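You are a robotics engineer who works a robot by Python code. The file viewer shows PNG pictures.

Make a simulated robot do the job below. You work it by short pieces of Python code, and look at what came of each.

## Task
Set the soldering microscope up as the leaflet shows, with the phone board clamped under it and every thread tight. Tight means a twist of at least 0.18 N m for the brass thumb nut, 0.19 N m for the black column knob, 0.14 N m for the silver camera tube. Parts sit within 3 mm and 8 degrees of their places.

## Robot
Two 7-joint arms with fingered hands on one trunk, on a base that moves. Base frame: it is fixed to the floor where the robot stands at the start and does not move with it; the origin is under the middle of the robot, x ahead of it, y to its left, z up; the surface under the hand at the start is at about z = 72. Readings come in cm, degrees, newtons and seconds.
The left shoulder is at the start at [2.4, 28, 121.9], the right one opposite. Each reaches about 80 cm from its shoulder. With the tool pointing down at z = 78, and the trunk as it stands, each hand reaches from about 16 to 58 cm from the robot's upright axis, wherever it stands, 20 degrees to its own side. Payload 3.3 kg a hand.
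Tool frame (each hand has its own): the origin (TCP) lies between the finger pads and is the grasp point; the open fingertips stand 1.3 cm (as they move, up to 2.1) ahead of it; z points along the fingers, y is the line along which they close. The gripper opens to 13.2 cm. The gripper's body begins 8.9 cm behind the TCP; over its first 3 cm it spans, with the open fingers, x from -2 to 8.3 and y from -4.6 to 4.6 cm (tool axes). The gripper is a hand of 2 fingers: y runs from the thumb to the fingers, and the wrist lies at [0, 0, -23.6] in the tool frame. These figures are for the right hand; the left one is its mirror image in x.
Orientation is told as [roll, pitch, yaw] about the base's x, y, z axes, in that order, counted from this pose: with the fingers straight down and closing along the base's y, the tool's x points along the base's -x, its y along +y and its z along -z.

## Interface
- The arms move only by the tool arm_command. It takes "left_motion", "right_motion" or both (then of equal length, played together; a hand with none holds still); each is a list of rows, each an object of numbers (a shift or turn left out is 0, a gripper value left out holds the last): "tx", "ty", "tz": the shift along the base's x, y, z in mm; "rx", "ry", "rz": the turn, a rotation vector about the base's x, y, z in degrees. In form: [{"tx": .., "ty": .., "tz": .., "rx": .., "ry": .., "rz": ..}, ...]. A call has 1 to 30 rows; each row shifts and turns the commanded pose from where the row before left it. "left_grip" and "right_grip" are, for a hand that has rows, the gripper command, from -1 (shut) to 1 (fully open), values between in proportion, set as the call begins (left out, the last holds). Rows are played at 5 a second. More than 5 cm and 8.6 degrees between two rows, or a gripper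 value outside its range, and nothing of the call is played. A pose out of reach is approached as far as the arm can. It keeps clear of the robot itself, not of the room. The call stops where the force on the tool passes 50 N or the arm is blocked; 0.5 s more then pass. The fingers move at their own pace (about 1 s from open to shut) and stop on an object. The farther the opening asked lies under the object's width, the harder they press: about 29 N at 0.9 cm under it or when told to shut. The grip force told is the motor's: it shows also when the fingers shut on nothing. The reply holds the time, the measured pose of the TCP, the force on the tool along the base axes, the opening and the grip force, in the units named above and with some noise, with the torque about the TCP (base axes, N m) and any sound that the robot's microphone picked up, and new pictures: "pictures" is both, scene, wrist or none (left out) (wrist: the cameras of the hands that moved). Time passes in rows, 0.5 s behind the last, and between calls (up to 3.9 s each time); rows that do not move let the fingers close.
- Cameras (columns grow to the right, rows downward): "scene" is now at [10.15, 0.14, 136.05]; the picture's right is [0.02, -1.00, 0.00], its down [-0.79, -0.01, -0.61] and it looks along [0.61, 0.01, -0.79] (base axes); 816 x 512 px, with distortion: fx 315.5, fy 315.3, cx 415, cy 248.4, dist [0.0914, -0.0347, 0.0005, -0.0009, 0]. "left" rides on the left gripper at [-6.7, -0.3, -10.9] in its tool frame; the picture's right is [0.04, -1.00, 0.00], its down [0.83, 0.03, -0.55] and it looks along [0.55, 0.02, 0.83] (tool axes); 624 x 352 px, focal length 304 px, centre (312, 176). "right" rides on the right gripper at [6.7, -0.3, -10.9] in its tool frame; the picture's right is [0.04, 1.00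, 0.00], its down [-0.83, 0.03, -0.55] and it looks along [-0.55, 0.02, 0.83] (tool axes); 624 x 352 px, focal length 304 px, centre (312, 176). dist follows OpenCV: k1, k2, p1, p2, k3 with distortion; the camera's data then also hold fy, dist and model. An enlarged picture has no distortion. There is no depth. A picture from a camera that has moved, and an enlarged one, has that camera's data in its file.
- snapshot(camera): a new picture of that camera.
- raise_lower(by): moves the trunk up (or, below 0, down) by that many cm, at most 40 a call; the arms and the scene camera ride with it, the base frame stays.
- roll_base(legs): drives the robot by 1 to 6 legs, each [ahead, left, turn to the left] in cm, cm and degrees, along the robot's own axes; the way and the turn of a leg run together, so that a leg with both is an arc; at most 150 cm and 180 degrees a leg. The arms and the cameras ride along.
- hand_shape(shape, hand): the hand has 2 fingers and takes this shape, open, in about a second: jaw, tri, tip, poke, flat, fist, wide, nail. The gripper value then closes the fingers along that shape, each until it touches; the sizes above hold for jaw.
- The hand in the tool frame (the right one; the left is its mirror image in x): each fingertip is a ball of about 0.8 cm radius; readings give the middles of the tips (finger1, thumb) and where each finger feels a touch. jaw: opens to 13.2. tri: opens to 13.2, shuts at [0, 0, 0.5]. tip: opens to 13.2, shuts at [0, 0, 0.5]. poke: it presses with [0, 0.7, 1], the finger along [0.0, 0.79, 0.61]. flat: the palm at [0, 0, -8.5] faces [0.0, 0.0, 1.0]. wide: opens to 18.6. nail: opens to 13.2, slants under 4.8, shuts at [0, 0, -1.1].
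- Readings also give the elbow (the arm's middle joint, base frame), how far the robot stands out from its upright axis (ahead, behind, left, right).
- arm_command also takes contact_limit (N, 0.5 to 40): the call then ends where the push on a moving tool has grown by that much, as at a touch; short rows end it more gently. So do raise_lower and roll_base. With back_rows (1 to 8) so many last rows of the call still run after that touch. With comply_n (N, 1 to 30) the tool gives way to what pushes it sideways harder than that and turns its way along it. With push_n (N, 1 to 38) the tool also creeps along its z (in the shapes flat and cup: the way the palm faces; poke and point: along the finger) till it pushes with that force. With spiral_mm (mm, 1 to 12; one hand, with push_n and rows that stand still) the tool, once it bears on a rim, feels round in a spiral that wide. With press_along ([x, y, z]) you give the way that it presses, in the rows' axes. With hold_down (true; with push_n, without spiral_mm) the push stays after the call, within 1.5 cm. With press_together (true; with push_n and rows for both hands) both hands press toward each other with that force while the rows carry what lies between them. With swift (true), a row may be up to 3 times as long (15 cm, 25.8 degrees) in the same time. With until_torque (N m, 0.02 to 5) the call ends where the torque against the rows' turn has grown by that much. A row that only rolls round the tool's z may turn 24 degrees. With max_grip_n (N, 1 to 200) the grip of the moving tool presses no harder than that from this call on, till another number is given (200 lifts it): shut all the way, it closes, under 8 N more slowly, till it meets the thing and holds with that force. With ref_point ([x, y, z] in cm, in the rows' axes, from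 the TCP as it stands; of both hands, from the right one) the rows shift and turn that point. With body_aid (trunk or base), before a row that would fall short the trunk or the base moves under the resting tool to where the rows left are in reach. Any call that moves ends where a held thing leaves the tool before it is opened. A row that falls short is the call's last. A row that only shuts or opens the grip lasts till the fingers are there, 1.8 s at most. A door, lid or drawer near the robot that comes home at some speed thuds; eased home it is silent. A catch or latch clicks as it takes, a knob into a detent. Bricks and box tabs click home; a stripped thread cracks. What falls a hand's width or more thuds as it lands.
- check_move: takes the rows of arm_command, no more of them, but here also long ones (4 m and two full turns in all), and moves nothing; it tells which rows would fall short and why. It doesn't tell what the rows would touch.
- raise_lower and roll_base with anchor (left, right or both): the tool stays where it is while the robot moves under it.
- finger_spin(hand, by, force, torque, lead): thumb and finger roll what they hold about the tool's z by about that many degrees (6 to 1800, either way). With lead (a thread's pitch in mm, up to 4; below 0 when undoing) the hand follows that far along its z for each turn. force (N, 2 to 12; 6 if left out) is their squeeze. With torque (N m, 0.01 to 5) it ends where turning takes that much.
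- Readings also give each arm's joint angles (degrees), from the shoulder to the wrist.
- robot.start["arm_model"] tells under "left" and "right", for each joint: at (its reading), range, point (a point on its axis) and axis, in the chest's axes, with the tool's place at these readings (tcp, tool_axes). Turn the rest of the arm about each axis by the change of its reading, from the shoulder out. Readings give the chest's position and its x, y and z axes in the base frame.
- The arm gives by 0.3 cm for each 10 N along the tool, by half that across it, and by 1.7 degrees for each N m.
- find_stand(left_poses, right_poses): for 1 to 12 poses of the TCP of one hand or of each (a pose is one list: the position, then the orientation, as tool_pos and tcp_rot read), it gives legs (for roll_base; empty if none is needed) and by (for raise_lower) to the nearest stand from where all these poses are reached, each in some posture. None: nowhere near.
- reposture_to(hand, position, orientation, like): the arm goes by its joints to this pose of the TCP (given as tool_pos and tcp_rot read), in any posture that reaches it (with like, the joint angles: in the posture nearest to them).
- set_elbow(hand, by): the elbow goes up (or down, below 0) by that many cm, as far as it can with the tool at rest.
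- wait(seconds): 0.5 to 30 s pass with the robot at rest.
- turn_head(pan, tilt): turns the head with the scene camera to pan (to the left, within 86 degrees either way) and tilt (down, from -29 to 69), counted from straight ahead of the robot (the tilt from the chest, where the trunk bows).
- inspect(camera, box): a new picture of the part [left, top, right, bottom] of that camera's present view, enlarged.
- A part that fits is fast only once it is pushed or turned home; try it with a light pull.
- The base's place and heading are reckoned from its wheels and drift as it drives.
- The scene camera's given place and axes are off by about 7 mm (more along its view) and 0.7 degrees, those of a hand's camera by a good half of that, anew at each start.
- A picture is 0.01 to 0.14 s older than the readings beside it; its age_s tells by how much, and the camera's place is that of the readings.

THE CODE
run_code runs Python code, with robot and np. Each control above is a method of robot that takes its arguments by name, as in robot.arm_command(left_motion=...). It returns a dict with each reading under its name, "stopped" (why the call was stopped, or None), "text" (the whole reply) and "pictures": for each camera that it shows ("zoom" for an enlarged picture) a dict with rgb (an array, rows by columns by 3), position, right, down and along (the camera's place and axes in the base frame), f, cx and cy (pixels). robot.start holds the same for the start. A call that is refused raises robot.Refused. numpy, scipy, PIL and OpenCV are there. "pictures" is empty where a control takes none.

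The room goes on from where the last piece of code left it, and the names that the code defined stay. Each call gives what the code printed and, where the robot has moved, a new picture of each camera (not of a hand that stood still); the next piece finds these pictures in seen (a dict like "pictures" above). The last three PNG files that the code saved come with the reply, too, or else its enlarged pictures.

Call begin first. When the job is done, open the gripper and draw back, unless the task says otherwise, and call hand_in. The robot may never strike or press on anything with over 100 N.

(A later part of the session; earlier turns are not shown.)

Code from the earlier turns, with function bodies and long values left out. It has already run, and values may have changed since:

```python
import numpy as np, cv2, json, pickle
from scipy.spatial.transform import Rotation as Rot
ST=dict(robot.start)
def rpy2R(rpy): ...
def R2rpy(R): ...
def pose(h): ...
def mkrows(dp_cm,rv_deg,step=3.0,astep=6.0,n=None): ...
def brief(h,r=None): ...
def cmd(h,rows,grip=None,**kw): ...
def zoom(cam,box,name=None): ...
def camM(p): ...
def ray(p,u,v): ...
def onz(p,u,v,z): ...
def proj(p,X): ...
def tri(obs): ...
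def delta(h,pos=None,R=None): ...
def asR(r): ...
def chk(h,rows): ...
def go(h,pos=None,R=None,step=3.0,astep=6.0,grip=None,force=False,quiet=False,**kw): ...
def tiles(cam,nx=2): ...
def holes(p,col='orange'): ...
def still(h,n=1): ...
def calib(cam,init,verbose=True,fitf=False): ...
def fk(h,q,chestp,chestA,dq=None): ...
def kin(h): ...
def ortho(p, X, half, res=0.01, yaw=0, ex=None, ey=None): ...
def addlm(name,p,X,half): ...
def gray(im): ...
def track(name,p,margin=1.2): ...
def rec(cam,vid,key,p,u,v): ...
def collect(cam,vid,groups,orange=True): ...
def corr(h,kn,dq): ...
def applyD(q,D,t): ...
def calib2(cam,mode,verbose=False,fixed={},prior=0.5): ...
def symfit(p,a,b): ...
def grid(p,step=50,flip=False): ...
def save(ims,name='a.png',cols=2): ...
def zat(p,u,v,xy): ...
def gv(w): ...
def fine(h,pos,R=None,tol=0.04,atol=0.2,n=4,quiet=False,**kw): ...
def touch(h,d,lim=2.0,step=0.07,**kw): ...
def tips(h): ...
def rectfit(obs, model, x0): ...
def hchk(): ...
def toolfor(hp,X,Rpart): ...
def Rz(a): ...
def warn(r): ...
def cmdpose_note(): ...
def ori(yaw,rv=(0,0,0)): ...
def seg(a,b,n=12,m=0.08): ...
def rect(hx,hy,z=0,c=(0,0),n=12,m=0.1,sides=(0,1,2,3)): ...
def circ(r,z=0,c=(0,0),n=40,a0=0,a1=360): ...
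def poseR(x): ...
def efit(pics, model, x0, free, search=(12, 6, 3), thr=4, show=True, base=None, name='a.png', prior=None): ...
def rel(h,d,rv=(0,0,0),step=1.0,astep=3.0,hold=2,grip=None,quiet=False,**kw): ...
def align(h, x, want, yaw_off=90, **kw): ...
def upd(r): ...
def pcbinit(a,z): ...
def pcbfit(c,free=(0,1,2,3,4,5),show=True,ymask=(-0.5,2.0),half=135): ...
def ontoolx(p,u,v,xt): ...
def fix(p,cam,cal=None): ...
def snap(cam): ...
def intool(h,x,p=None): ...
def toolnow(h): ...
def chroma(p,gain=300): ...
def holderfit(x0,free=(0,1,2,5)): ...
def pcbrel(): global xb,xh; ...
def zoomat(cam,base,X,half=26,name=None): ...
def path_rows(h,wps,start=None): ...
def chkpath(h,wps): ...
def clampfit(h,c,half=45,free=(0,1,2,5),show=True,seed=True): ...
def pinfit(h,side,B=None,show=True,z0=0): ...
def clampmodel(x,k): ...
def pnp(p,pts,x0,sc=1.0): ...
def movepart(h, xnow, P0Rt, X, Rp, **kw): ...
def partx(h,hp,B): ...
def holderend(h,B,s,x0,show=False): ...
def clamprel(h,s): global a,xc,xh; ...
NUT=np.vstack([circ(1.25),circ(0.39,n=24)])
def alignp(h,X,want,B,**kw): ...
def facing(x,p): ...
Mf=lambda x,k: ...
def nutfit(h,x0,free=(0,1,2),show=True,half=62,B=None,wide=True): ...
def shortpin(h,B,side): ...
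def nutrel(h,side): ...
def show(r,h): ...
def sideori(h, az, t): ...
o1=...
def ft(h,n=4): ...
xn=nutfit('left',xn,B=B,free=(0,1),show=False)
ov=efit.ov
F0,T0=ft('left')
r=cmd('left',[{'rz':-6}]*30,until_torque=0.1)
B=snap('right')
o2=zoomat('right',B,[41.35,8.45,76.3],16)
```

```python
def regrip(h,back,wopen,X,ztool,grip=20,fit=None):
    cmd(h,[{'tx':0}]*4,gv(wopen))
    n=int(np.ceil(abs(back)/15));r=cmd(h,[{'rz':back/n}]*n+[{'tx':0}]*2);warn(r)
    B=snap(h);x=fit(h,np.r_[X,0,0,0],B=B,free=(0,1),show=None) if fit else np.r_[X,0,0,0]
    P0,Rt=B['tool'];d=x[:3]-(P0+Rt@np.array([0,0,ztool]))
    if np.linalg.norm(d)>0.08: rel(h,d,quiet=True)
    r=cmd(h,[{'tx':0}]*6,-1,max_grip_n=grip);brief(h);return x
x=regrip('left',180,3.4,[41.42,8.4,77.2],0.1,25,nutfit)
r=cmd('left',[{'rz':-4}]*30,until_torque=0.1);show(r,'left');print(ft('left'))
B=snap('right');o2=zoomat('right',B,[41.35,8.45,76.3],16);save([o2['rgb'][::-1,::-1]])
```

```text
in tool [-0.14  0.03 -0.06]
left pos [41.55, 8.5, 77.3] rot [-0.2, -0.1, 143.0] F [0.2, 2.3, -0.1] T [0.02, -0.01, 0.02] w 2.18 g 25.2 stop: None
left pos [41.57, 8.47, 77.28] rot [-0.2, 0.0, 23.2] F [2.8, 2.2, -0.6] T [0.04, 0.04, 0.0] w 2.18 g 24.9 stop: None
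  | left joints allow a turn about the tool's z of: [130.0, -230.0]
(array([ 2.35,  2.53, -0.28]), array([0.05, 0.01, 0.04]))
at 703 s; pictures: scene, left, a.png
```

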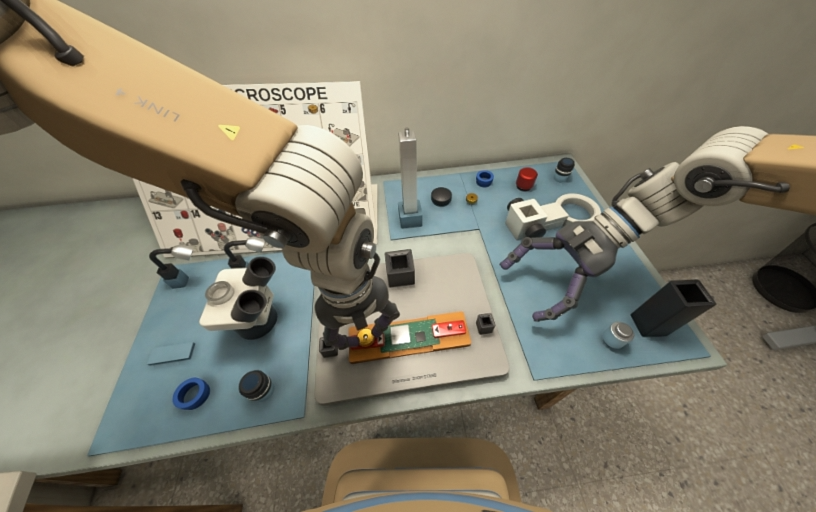

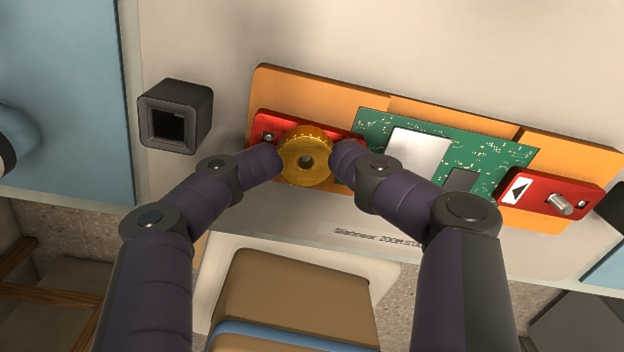

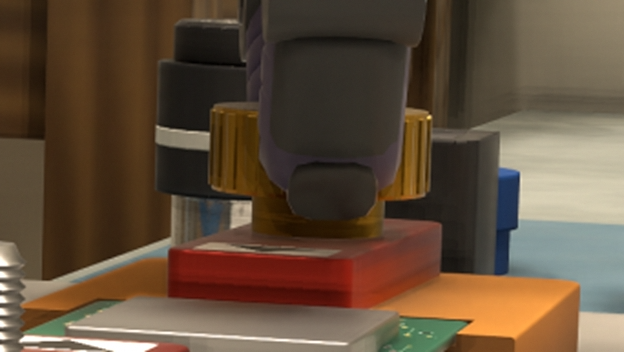

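```python
def tighten(h,target,maxdeg,step=5,n=3):
    tot=0
    while tot<maxdeg:
        r=cmd(h,[{'rz':-step/2}]*2+[{'tx':0}],until_torque=0.25);tot+=step
        F,T=ft(h,n);print(tot,ST[h+'_tcp_rot'][2],F,T,r['stopped'] or '');warn(r)
        if T[2]>=target or r['stopped']: break
    return T[2]
t=tighten('left',0.22,90)
B=snap('right');o2=zoomat('right',B,[41.35,8.45,76.3],16);save([o2['rgb'][::-1,::-1]])
```

```text
5 18.0 [ 2.73  0.7  -0.07] [-0.01 -0.01  0.04] 
10 13.1 [ 3.17  0.3  -0.17] [ 0.03 -0.02  0.04] 
15 8.0 [ 2.57 -0.   -0.3 ] [ 0.01 -0.02  0.03] 
20 2.9 [ 2.8   0.3  -0.13] [0.01 0.02 0.02] 
25 -1.8 [2.93 1.47 0.  ] [ 0.01 -0.04  0.04] 
30 -6.9 [ 3.03  0.   -0.27] [ 0.01 -0.01  0.02] 
35 -11.9 [ 2.93 -0.9   0.47] [-0.02 -0.01  0.02] 
40 -16.7 [ 4.1  -0.47 -0.57] [ 0.02 -0.02  0.01] 
45 -21.8 [4.17 1.1  0.23] [ 0.01 -0.03  0.04] 
50 -26.8 [ 3.5  -0.07 -0.3 ] [ 0.01 -0.03  0.03] 
55 -31.9 [ 3.47  1.1  -0.13] [ 0.   -0.01  0.04] 
60 -36.9 [ 3.7  -0.43 -0.03] [ 0.   -0.04  0.02] 
65 -41.9 [ 3.47 -0.8  -0.27] [ 0.01 -0.03  0.03] 
70 -47.0 [ 4.  -1.   0.2] [-0.03 -0.02  0.03] 
75 -51.9 [ 3.17 -0.43 -0.43] [-0.01 -0.02  0.02] 
80 -56.9 [ 4.13 -1.43 -0.63] [ 0.01 -0.02  0.03] 
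85 -61.9 [ 4.43 -0.17 -1.4 ] [-0.02  0.01  0.04] 
90 -66.8 [ 3.87 -0.83 -1.13] [-0.01 -0.01  0.02]
at 733 s; pictures: scene, left, a.png
```

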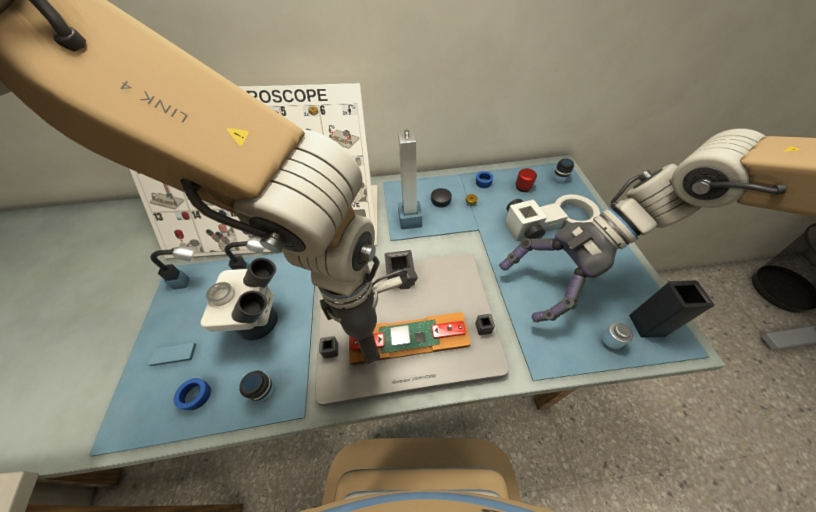

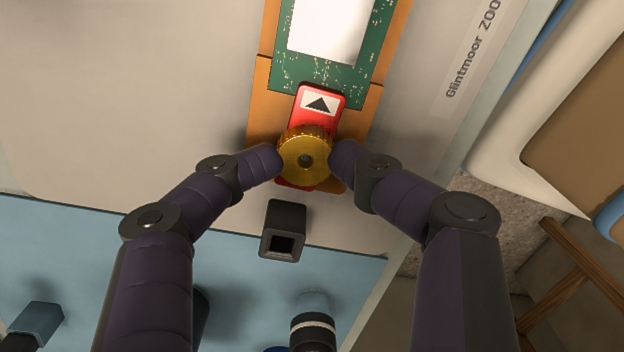

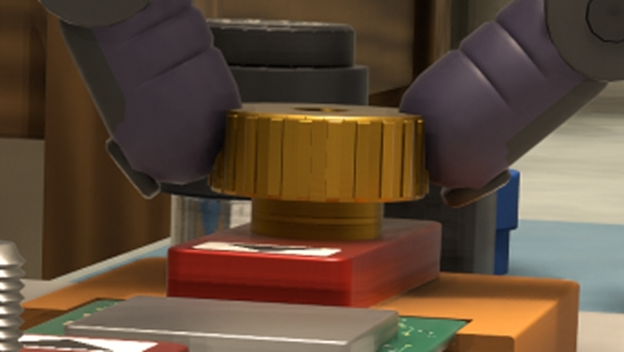

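```python
o3=o2
x=regrip('left',210,3.4,[41.45,8.42,77.15],0.1,25,nutfit)
r=cmd('left',[{'rz':-4}]*23,until_torque=0.08);show(r,'left');print(ft('left'))
B=snap('right');o2=zoomat('right',B,[41.35,8.45,76.3],16);save([o3['rgb'][::-1,::-1],o2['rgb'][::-1,::-1]])
```

```text
in tool [-0.01 -0.08  0.14]
left pos [41.49, 8.38, 77.2] rot [-0.3, 0.3, 143.0] F [1.4, 1.7, -0.3] T [0.01, 0.01, 0.03] w 2.15 g 24.8 stop: None
left pos [41.5, 8.3, 77.34] rot [-0.1, 0.1, 51.0] F [2.7, -2.6, 1.3] T [-0.01, -0.01, 0.1] w 2.14 g 25.3 stop: None
  | left joints allow a turn about the tool's z of: [150.0, -200.0]
(array([ 2.8 , -2.38,  0.28]), array([ 0.  , -0.  ,  0.06]))
at 749 s; pictures: scene, left, a.png
```

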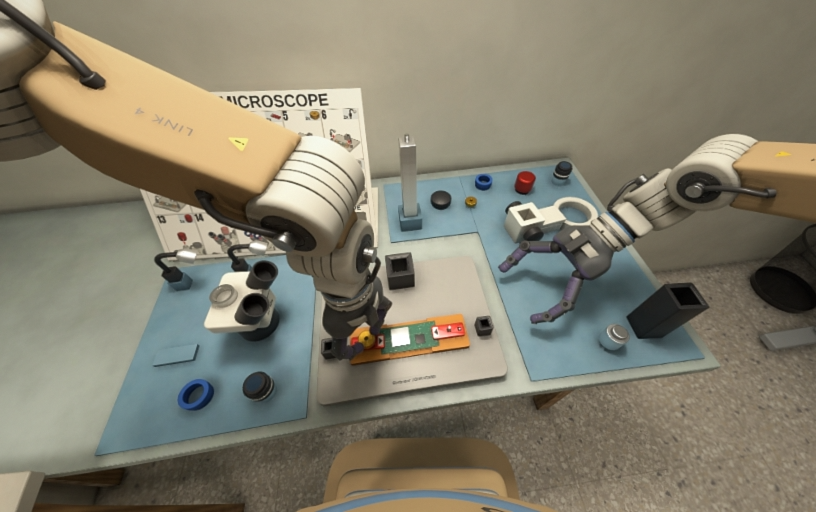

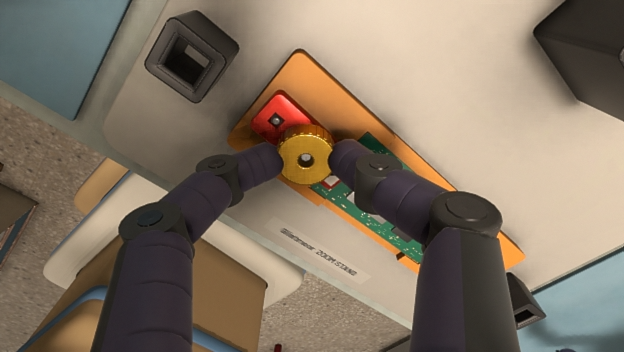

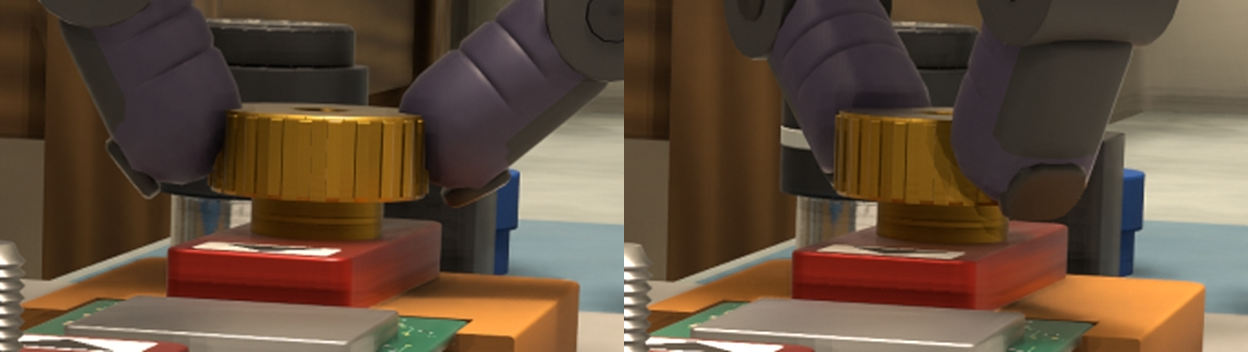

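```python
t=tighten('left',0.235,110,step=5,n=4)
B=snap('right');o2=zoomat('right',B,[41.35,8.45,76.3],16);save([o2['rgb'][::-1,::-1]]);print(ST['chest position'])
```

```text
5 46.0 [ 2.98 -1.27 -0.05] [-0.02 -0.03  0.08] 
10 41.2 [ 1.77 -3.15  0.2 ] [-0.04 -0.06  0.1 ] 
15 36.3 [ 1.35 -2.65 -0.17] [-0.06 -0.04  0.13] 
20 31.3 [ 0.58 -2.78  0.15] [-0.05 -0.02  0.11] 
25 26.4 [ 0.  -1.4  0.4] [-0.03  0.    0.13] 
30 21.4 [ 0.18 -1.45  0.28] [-0.03  0.    0.15] 
35 16.4 [-0.35 -0.87 -0.05] [-0.02 -0.01  0.15] 
40 11.3 [-0.7 -1.  -0.1] [-0.04 -0.01  0.17] 
45 6.2 [-0.4  -1.27  0.22] [-0.   -0.01  0.18] 
50 1.4 [ 0.12 -1.3   0.  ] [0.01 0.01 0.2 ] 
55 -3.4 [-0.08 -1.85  0.42] [-0.02 -0.01  0.19] 
60 -8.6 [ 2.92 -0.93 -0.23] [-0.03 -0.01  0.21] 
65 -13.5 [ 2.55 -1.27 -0.12] [-0.03 -0.02  0.22] 
70 -18.4 [-2.18 -0.3   0.2 ] [-0.03  0.03  0.18] 
75 -23.6 [-4.55  0.6  -0.07] [0.01 0.04 0.12] 
80 -28.5 [-6.9   3.42  0.23] [0.   0.05 0.25] 
[11.27, -0.18, 113.21]
at 780 s; pictures: scene, left, a.png
```

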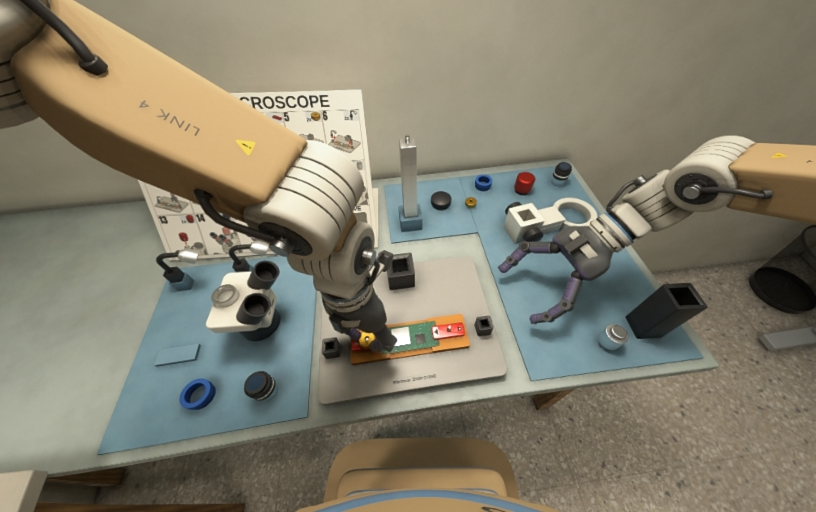

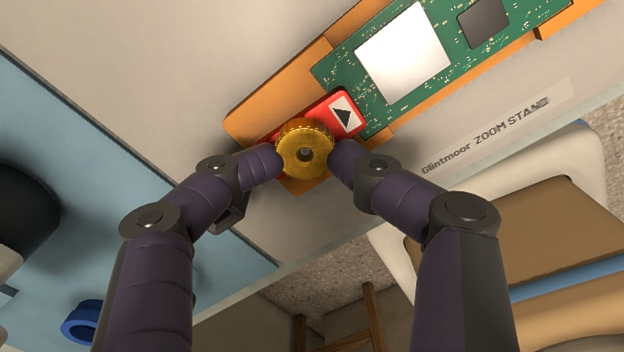

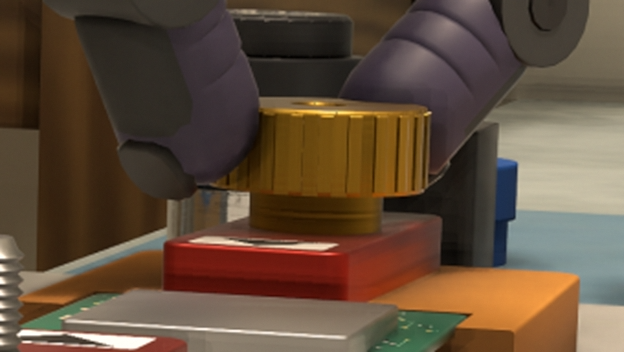

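```python
x=regrip('left',150,3.5,[41.45,8.42,77.1],0.1,200,nutfit)
print(ft('left'))
t=tighten('left',0.26,40,step=3,n=4);tips('left')
B=snap('right');o2=zoomat('right',B,[41.35,8.45,76.3],16);save([o2['rgb'][::-1,::-1]])
```

```text
in tool [ 0.15 -0.03  0.29]
left pos [41.61, 8.31, 77.15] rot [-0.2, -0.1, 121.0] F [1.4, 0.3, -0.3] T [-0.04, 0.06, -0.1] w 2.04 g 29.5 stop: None
(array([ 1.27,  0.2 , -0.1 ]), array([ 0.  ,  0.  , -0.11]))
3 118.3 [ 2.62 -0.18  0.25] [0.02 0.01 0.02] 
6 115.4 [ 2.8   0.47 -0.38] [-0.   -0.01  0.14] 
9 112.5 [ 3.15  1.05 -0.12] [-0.02  0.02  0.19] 
12 109.8 [ 2.73 -0.17 -0.  ] [-0.   -0.    0.24] 
15 106.6 [ 0.5  -0.55  0.25] [0.01 0.02 0.25] 
18 103.5 [ 3.38 -0.32 -0.25] [-0.02 -0.01  0.24] 
21 100.5 [ 0.47 -1.07  0.6 ] [0.   0.01 0.28] 
 tips [[-0.03, 1.76, 0.43], [-0.03, -1.74, 0.4]] [('left_touch', [[0.03, 1.26, 0.49], [0.1, -1.2, 0.43]])]
at 803 s; pictures: scene, left, a.png
```

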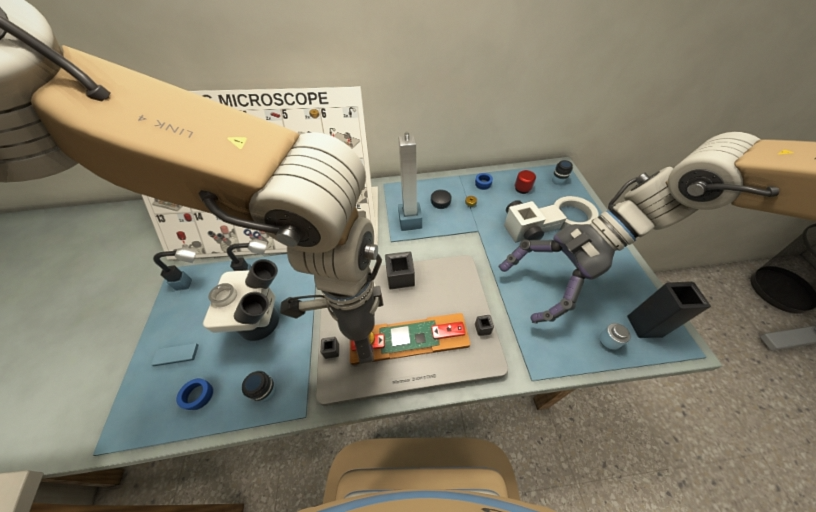

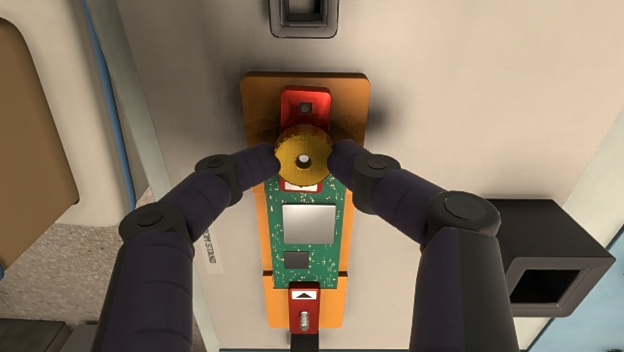

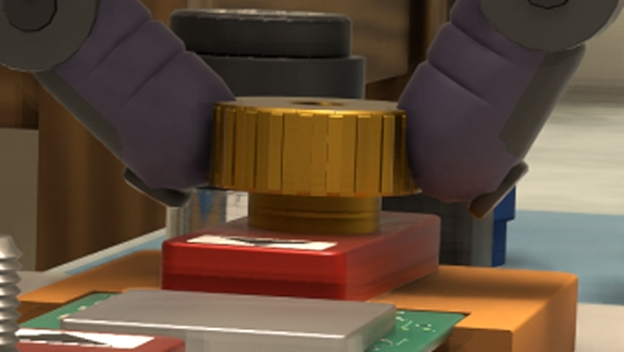

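```python
cmd('left',[{'rz':1.5}]*3);r=cmd('left',[{'tx':0}]*4,gv(3.8));warn(r)
rel('left',[0,0,4],step=1,quiet=True)
go('left',[39,10,89],ori(97.7),quiet=True);go('left',[37,25,91],ori(97.7),quiet=True);go('left',[40,42,89],ori(97.7))
go('right',[50,-18,83],quiet=True);go('right',[50,-20,86],ori(108),quiet=True);go('right',[52,-20,87],ori(180),quiet=True)
def fwd(t,az=0): # right hand, camera on top, tool tilted by t toward azimuth az
    return Rot.from_rotvec(np.radians(t)*np.array([np.sin(np.radians(az)),-np.cos(np.radians(az)),0])).as_matrix()@rpy2R([0,0,180+az])
for t in(30,40,50):
    print(t,end=' ');chkpath('right',[([62,-18,86],fwd(t,10)),([74,-13,82],fwd(t,10)),([76,-13,73.8],fwd(t,10))])
go('right',[66,-20,86],fwd(35,5));still('right',2);print(ST['chest position'])
```

```text
left pos [39.73, 41.74, 89.01] rot [0.1, -0.2, 97.4] F [0.3, 0.1, -0.3] T [0.01, 0.0, 0.01] w 3.95 g 0.0 stop: None
30 every row is in reach
40 every row is in reach
50 every row is in reach
right pos [65.88, -20.26, 85.87] rot [-0.2, 34.9, -175.1] F [0.1, -0.9, -0.2] T [0.01, 0.01, -0.03] w 8.9 g 0.0 stop: None
[11.37, 0.07, 111.73]
at 821 s; pictures: scene, right, left
```

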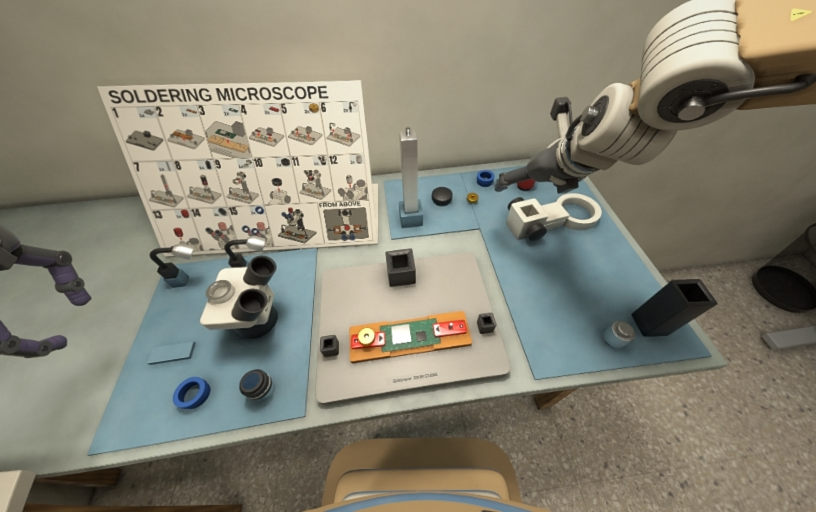

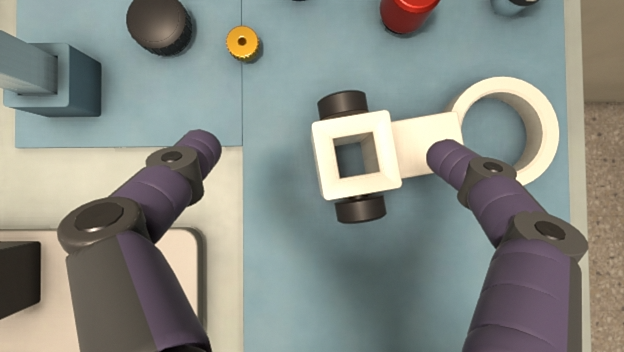

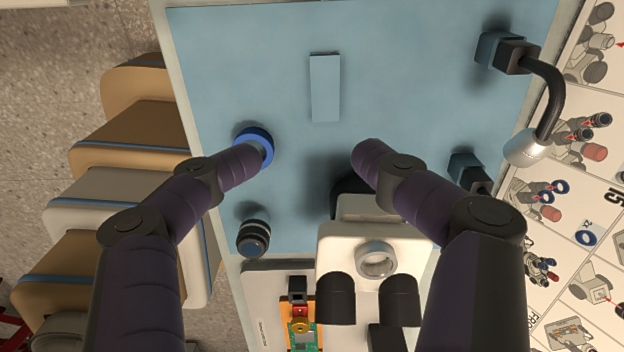

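```python
FA=snap('right');FA1=zoomat('right',FA,[76,-10,74],55);FA2=zoomat('right',FA,[67,-24,77],80);FA3=zoomat('right',FA,[70,-35,74],70)
upd(robot.hand_shape(shape='tip',hand='right'))
go('right',[76,-16,84],fwd(38,8),grip=gv(9));still('right',2)
FB=snap('right');FB1=zoomat('right',FB,[76,-10,74],60);FB2=zoomat('right',FB,[82,-21,75],70)
save([FA1,FB1,FA2,FB2])
```

```text
right pos [76.12, -15.76, 84.09] rot [0.6, 37.9, -171.7] F [0.5, -0.3, 0.0] T [0.0, -0.01, -0.01] w 8.94 g 0.3 stop: None
at 824 s; pictures: scene, right, a.png
```

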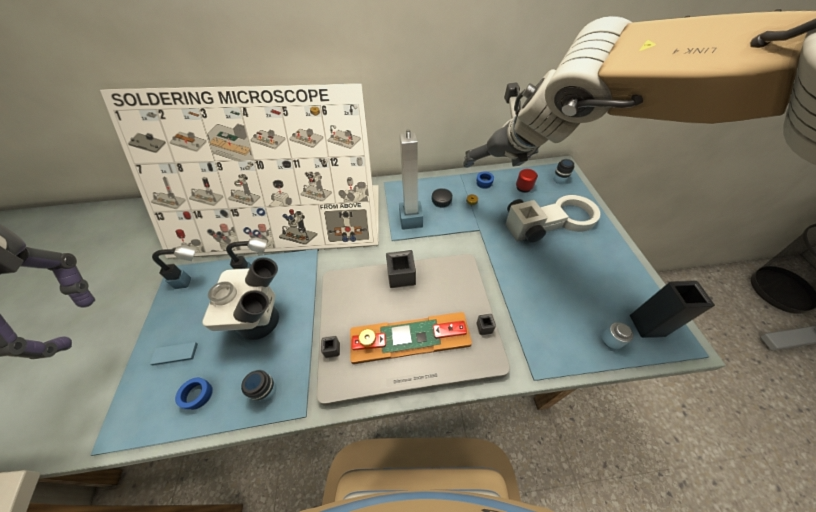

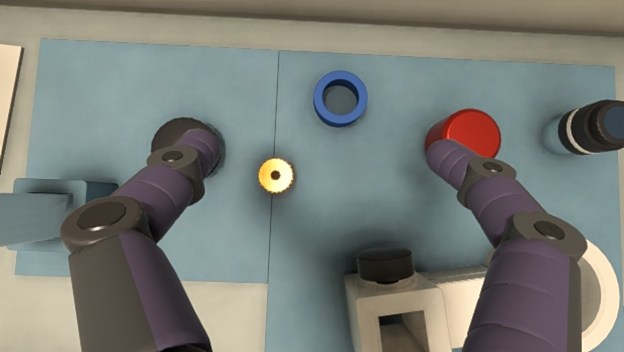

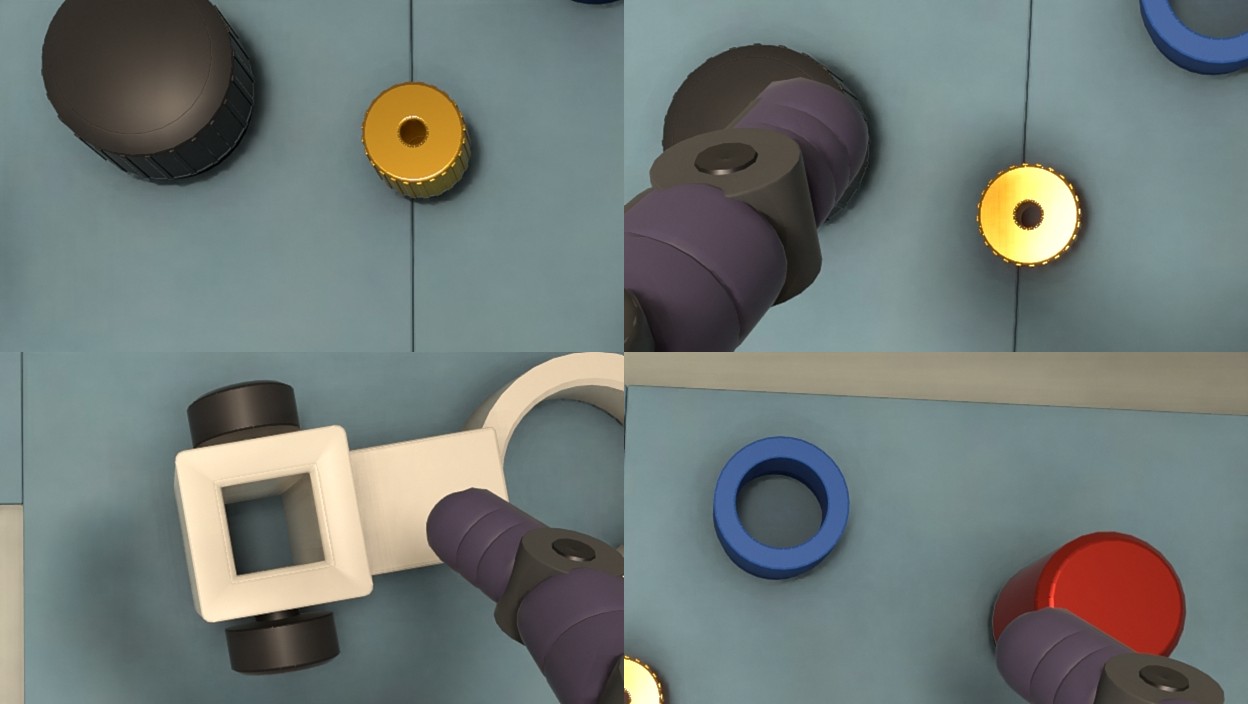

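```python
Xn,e=tri([(FA1,413,131),(FB1,1028-624,215)]);print('nut',Xn,e)
print('knob',onz(FA1,137,60,74.7),'cup',onz(FB2,782-624,505-352,74.6))
Rn=fwd(32,27)
go('right',Xn+np.array([0,0,5])-Rn@np.array([0,0,0.5]),Rn,grip=gv(3.8),step=2);still('right',2)
def nuttop(h,x0,free=(0,1,2),show=True,half=62,B=None):
    B=B or snap(h);a=zoomat(h,B,x0[:3],half)
    x=efit([a],NUT,np.array(x0[:6],float),(0,1),search=(20,10),show=None)
    x=efit([a],NUT,x,free,search=(6,3,2),show=show,prior={2:0.03});print(' in tool',intool(h,x,a)[0]);nutfit.a=a;return x
xn=nuttop('right',np.r_[Xn[:2],74.02,0,0,0])
```

```text
nut [ 75.44 -12.6   74.09] [0.06902491296982738, 0.06902491296982559]
knob [76.09 -5.78 74.7 ] cup [ 82.04 -16.4   74.6 ]
right pos [75.26, -12.89, 79.51] rot [-0.5, 32.0, -153.3] F [-0.8, 0.8, 0.4] T [0.01, 0.02, 0.0] w 3.8 g 0.1 stop: None
efit [ 75.42 -12.56  73.91   0.     0.     0.  ] n 65 med 0.11 inl 0.98
 in tool [-2.34  0.39  4.89]
at 827 s; pictures: scene, right, a.png
```

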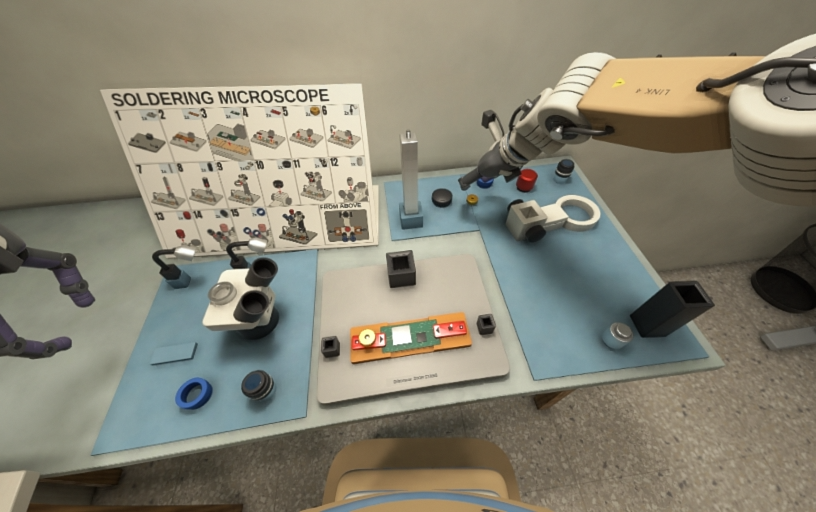

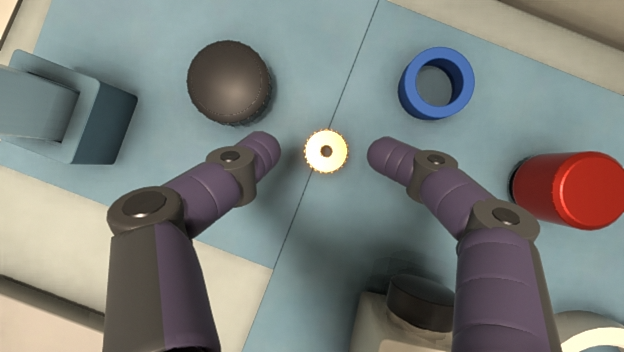

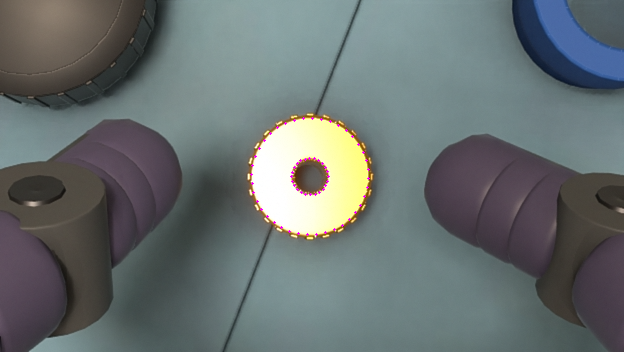

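```python
G=np.array([0,0,-0.48])
alignp('right',xn[:3]+G+[0,0,1.2],[0,-0.03,0.45],nutfit.a,step=1,contact_limit=2)
xn=nuttop('right',xn,show=False)
alignp('right',xn[:3]+G,[0,-0.03,0.45],nutfit.a,step=0.2,contact_limit=1.5)
xn=nuttop('right',xn);tips('right')
P0,Rt=nutfit.a['tool'];print(Rt.T@(xn[:3]+G-P0))
```

```text
right pos [75.54, -12.92, 75.04] rot [-0.6, 32.0, -153.3] F [-0.1, -0.5, 0.4] T [-0.01, -0.02, 0.0] w 3.67 g 0.2 stop: None
efit [ 75.46 -12.7   73.93   0.     0.     0.  ] n 65 med 0.13 inl 1.0
 in tool [-0.35 -0.03  1.12]
  ! stopped in row 9 (right hand): the force on the tool changed by as much as was asked; the commanded pose now lies on the row's line, as far along as the tool got
right pos [75.66, -12.95, 73.91] rot [-0.5, 32.0, -153.3] F [-0.2, 0.1, 0.3] T [-0.02, -0.02, -0.04] w 3.75 g 0.0 stop: stopped in row 9 (right hand): the force on the tool changed by as much as was asked; the commanded pose now lies on the row's line, as far along as the tool got
efit [ 75.48 -12.61  73.9    0.     0.     0.  ] n 65 med 0.22 inl 1.0
 in tool [ 0.14 -0.13 -0.09]
 tips [[0.04, 2.77, 0.55], [0.0, -2.65, 0.42]] [('right_touch', [[-0.51, 2.61, 1.41], None])]
[-0.12 -0.12  0.32]
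at 831 s; pictures: scene, right, a.png
```

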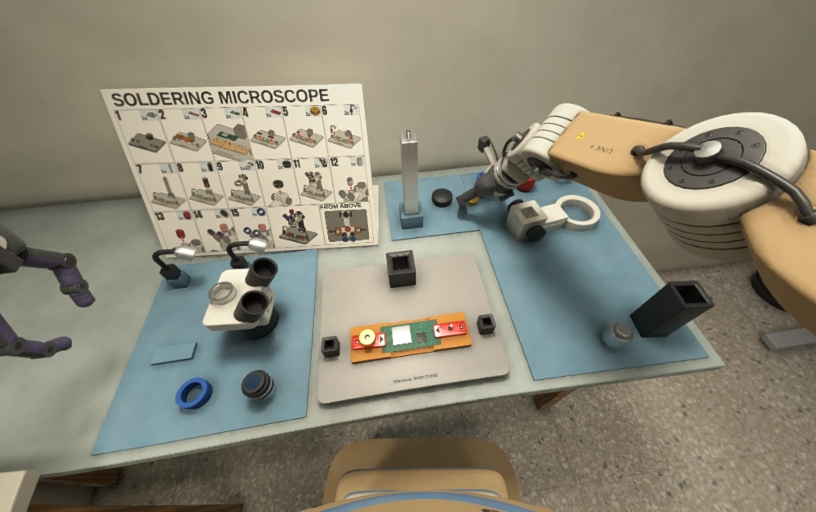

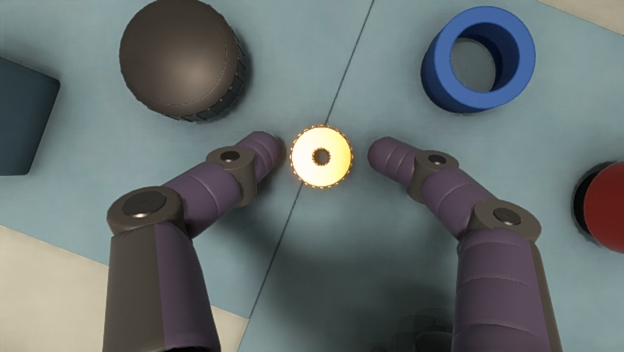

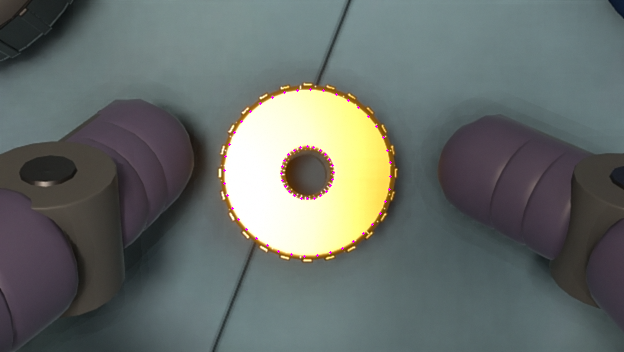

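```python
d=Rt@np.array([-0.12,-0.12,-0.13])+np.array([0,0,0.07]);print(d)
rel('right',d,quiet=True)
xn=nuttop('right',xn,show=False);P0,Rt=nutfit.a['tool'];print(Rt.T@(xn[:3]+G-P0))
r=cmd('right',[{'tx':0}]*10,-1,max_grip_n=7.5);warn(r);brief('right');tips('right')
r=cmd('right',[{'tx':0}]*3,-1,max_grip_n=12)
rel('right',[0,0,1.5],step=0.4);tips('right')
xn=nuttop('right',xn+np.array([0,0,1.5,0,0,0]));HP=intool('right',xn,nutfit.a)
```

```text
[-0.21  0.03  0.12]
efit [ 75.46 -12.67  73.95   0.     0.     0.  ] n 65 med 0.15 inl 0.98
 in tool [0.15 0.05 0.27]
[-0.1   0.05  0.68]
right pos [75.35, -12.78, 73.98] rot [-0.6, 32.0, -153.3] F [0.3, -0.1, -0.5] T [-0.01, 0.0, -0.01] w 2.24 g 7.6 stop: None
 tips [[0.05, 1.87, 0.48], [-0.01, -1.81, 0.42]] [('right_touch', [[-0.05, 1.34, 0.45], [-0.08, -1.24, 0.44]])]
right pos [75.42, -12.88, 75.5] rot [-0.6, 32.0, -153.3] F [0.6, -0.6, -0.6] T [0.03, 0.0, 0.01] w 2.17 g 11.7 stop: None
 tips [[0.05, 1.87, 0.48], [-0.01, -1.81, 0.42]] [('right_touch', [[0.02, 1.31, 0.51], [-0.03, -1.19, 0.4]])]
efit [ 75.48 -12.7   75.45   0.     0.     0.  ] n 58 med 0.21 inl 0.98
 in tool [0.18 0.1  0.19]
at 838 s; pictures: scene, right, a.png
```

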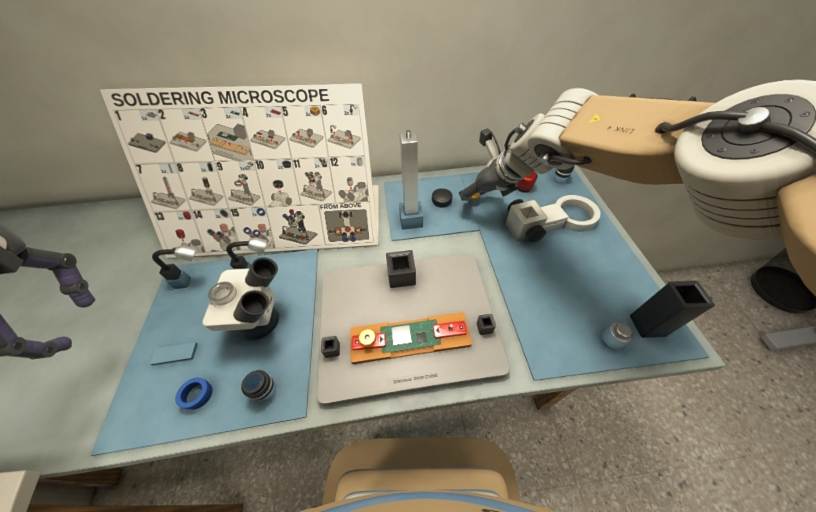

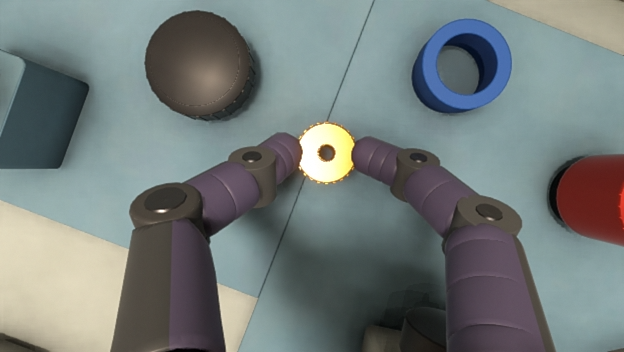

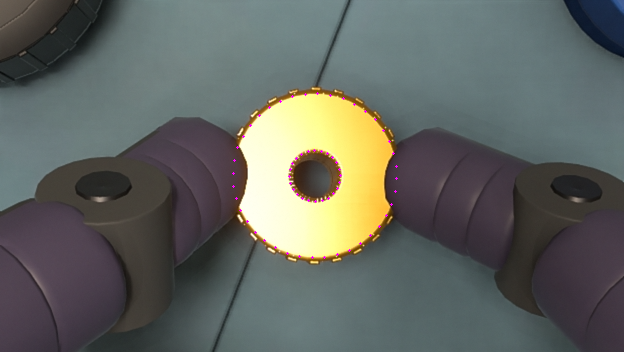

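```python
print(ST['right_joint angles'])
def nutpose(az,X): 
    R=Rz(az-27)@Rn;return np.array(X)-R@HP[0],R
XR=np.array([43.1,-5.05,76.8])
for az in(97,80,65,50):
    print(az,end=' ')
    ok=chkpath('right',[nutpose(27,[74,-13,84]),nutpose(45,[56,-13,84]),nutpose(az,XR+[0,0,6]),nutpose(az,XR+[0,0,0.5])])
    if ok: break
if ok:
    for wp in[nutpose(27,[74,-13,84]),nutpose(45,[56,-13,84]),nutpose(az,XR+[0,0,6]),nutpose(az,XR+[0,0,2.0])]:
        r=go('right',*wp,step=1.8,astep=4,quiet=True)
        if r['stopped']: break
    still('right',3);B=snap('right');xn=nuttop('right',partx('right',HP,B),B=B,show=False,free=(0,1));ov=efit.ov
    save([nutfit.a,zoomat('right',B,xn[:3],20)])
```

```text
[89.4, 1.1, -131.7, 37.1, -27.0, 15.8, -148.3]
97 right hand would fall short: row 6, 7, 8 (row 6: joint 3, 7 at its end (1 is at the shoulder); short by 3.2 cm and 11.0 degrees; another posture of the arm reaches the last pose; with body_aid the robot looks for a place from which the rows are in reach)
80 every row is in reach
efit [43.01 -4.88 78.79 -0.95  0.26 53.34] n 57 med 0.25 inl 1.0
 in tool [0.19 0.1  0.19]
at 847 s; pictures: scene, right, a.png
```

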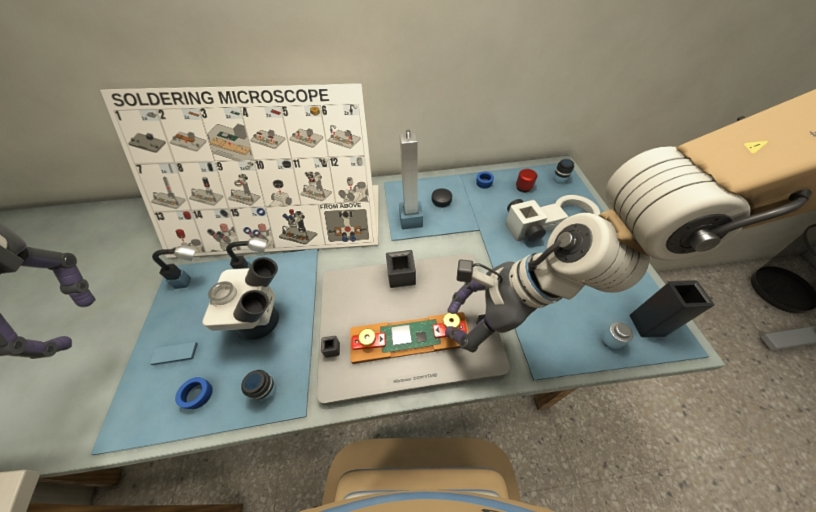

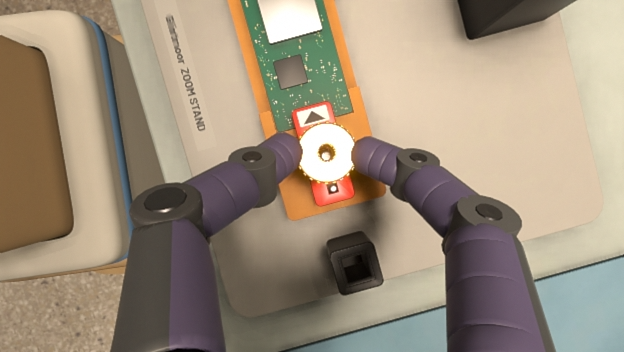

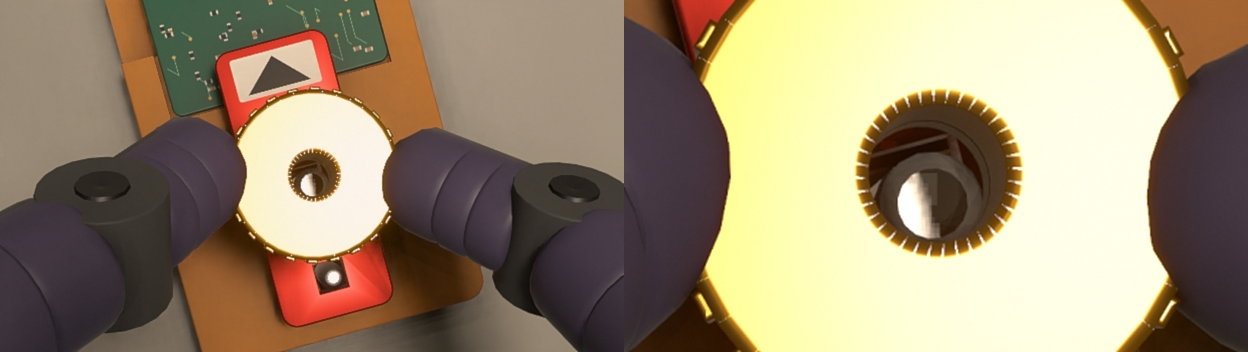

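```python
b=zoomat('right',B,xn[:3],20)
st=onz(b,932-624,203,76.8);bo=onz(b,929-624,185,xn[2]-1.5);print(st,bo,xn[:3])
d=st-bo;rel('right',[d[0],d[1],-0.3],step=0.2,contact_limit=2)
B=snap('right');b2=zoomat('right',B,partx('right',HP,B)[:3],20)
r=touch('right',[0,0,-1.3],lim=2.5,step=0.06);tips('right')
B=snap('right');x=partx('right',HP,B);print(x);save([b2,zoomat('right',B,x[:3],20)])
```

```text
[43.09 -5.   76.8 ] [43.06 -4.91 77.29] [43.01 -4.88 78.79]
right pos [43.2, -5.3, 78.67] rot [0.4, 31.5, -99.7] F [1.6, 0.7, -0.7] T [0.03, -0.04, 0.04] w 2.09 g 12.1 stop: None
right pos [43.24, -5.18, 77.74] rot [0.4, 31.5, -99.7] F [2.2, -0.3, -0.3] T [0.02, 0.0, 0.0] w 2.06 g 11.6 stop: stopped in row 16 (right hand): the force on the tool changed by as much as was asked; the commanded pose now lies on the row's line, as far along as the tool got
 tips [[0.01, 1.81, 0.49], [0.0, -1.72, 0.53]] [('right_touch', [[0.01, 1.26, 0.51], [0.06, -1.14, 0.51]])]
[43.04 -5.01 77.57 -1.09  0.09 53.23]
at 852 s; pictures: scene, right, a.png
```

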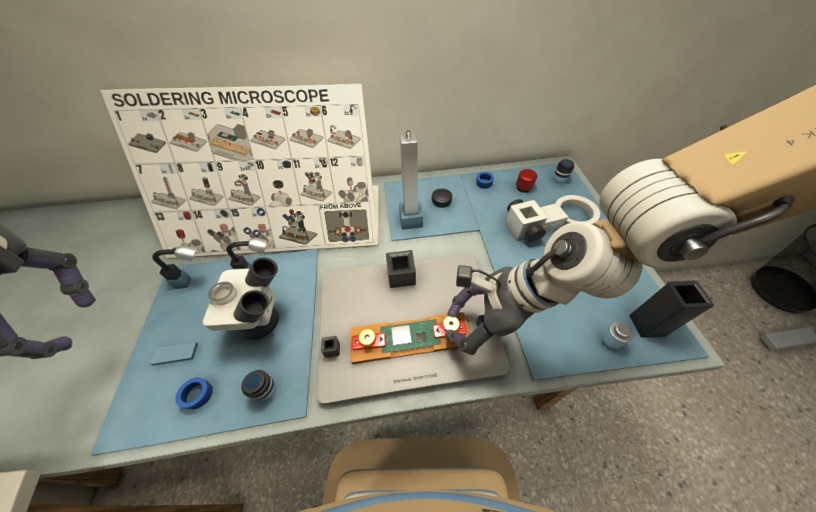

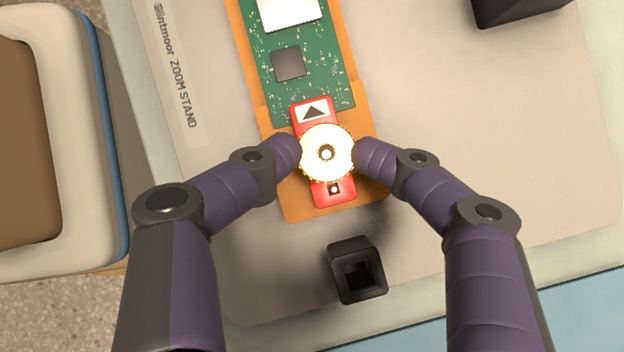

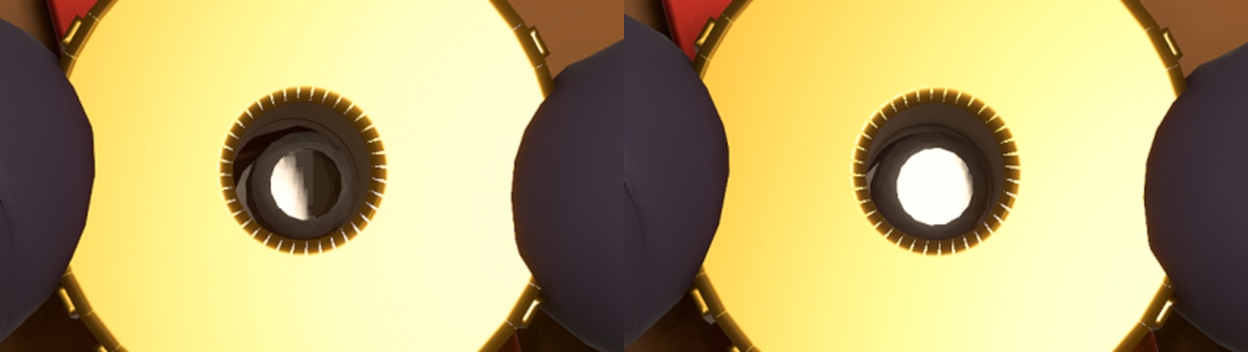

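```python
rel('right',[0.08,0,0],quiet=True)
r=cmd('right',[{'tx':0}]*6,push_n=3,press_along=[0,0,-1]);warn(r);brief('right')
B=snap('right');print(partx('right',HP,B))
r=cmd('right',[{'tx':0}]*4,gv(3.8));warn(r)
rel('right',[0,0,2.5],step=0.6,quiet=True)
go('right',[43.1,-5.1,80],ori(250),quiet=True);go('right',[43.1,-5.1,79],ori(232),quiet=True);still('right',2)
B=snap('right');xn=nuttop('right',[43.1,-5.05,77.5,0,0,0],B=B,free=(0,1,2));print(ST['right_joint angles'])
```

```text
right pos [43.21, -5.23, 77.47] rot [0.4, 31.5, -99.6] F [2.3, -1.6, 3.5] T [-0.04, 0.0, -0.03] w 2.05 g 11.4 stop: None
[43.05 -4.91 77.39 -1.02  0.15 53.15]
efit [43.19 -4.9  77.5   0.    0.    0.  ] n 64 med 0.22 inl 0.98
 in tool [0.21 0.08 1.53]
[115.8, -8.1, -126.1, 102.2, -47.3, 14.4, -124.0]
at 861 s; pictures: scene, right, a.png
```

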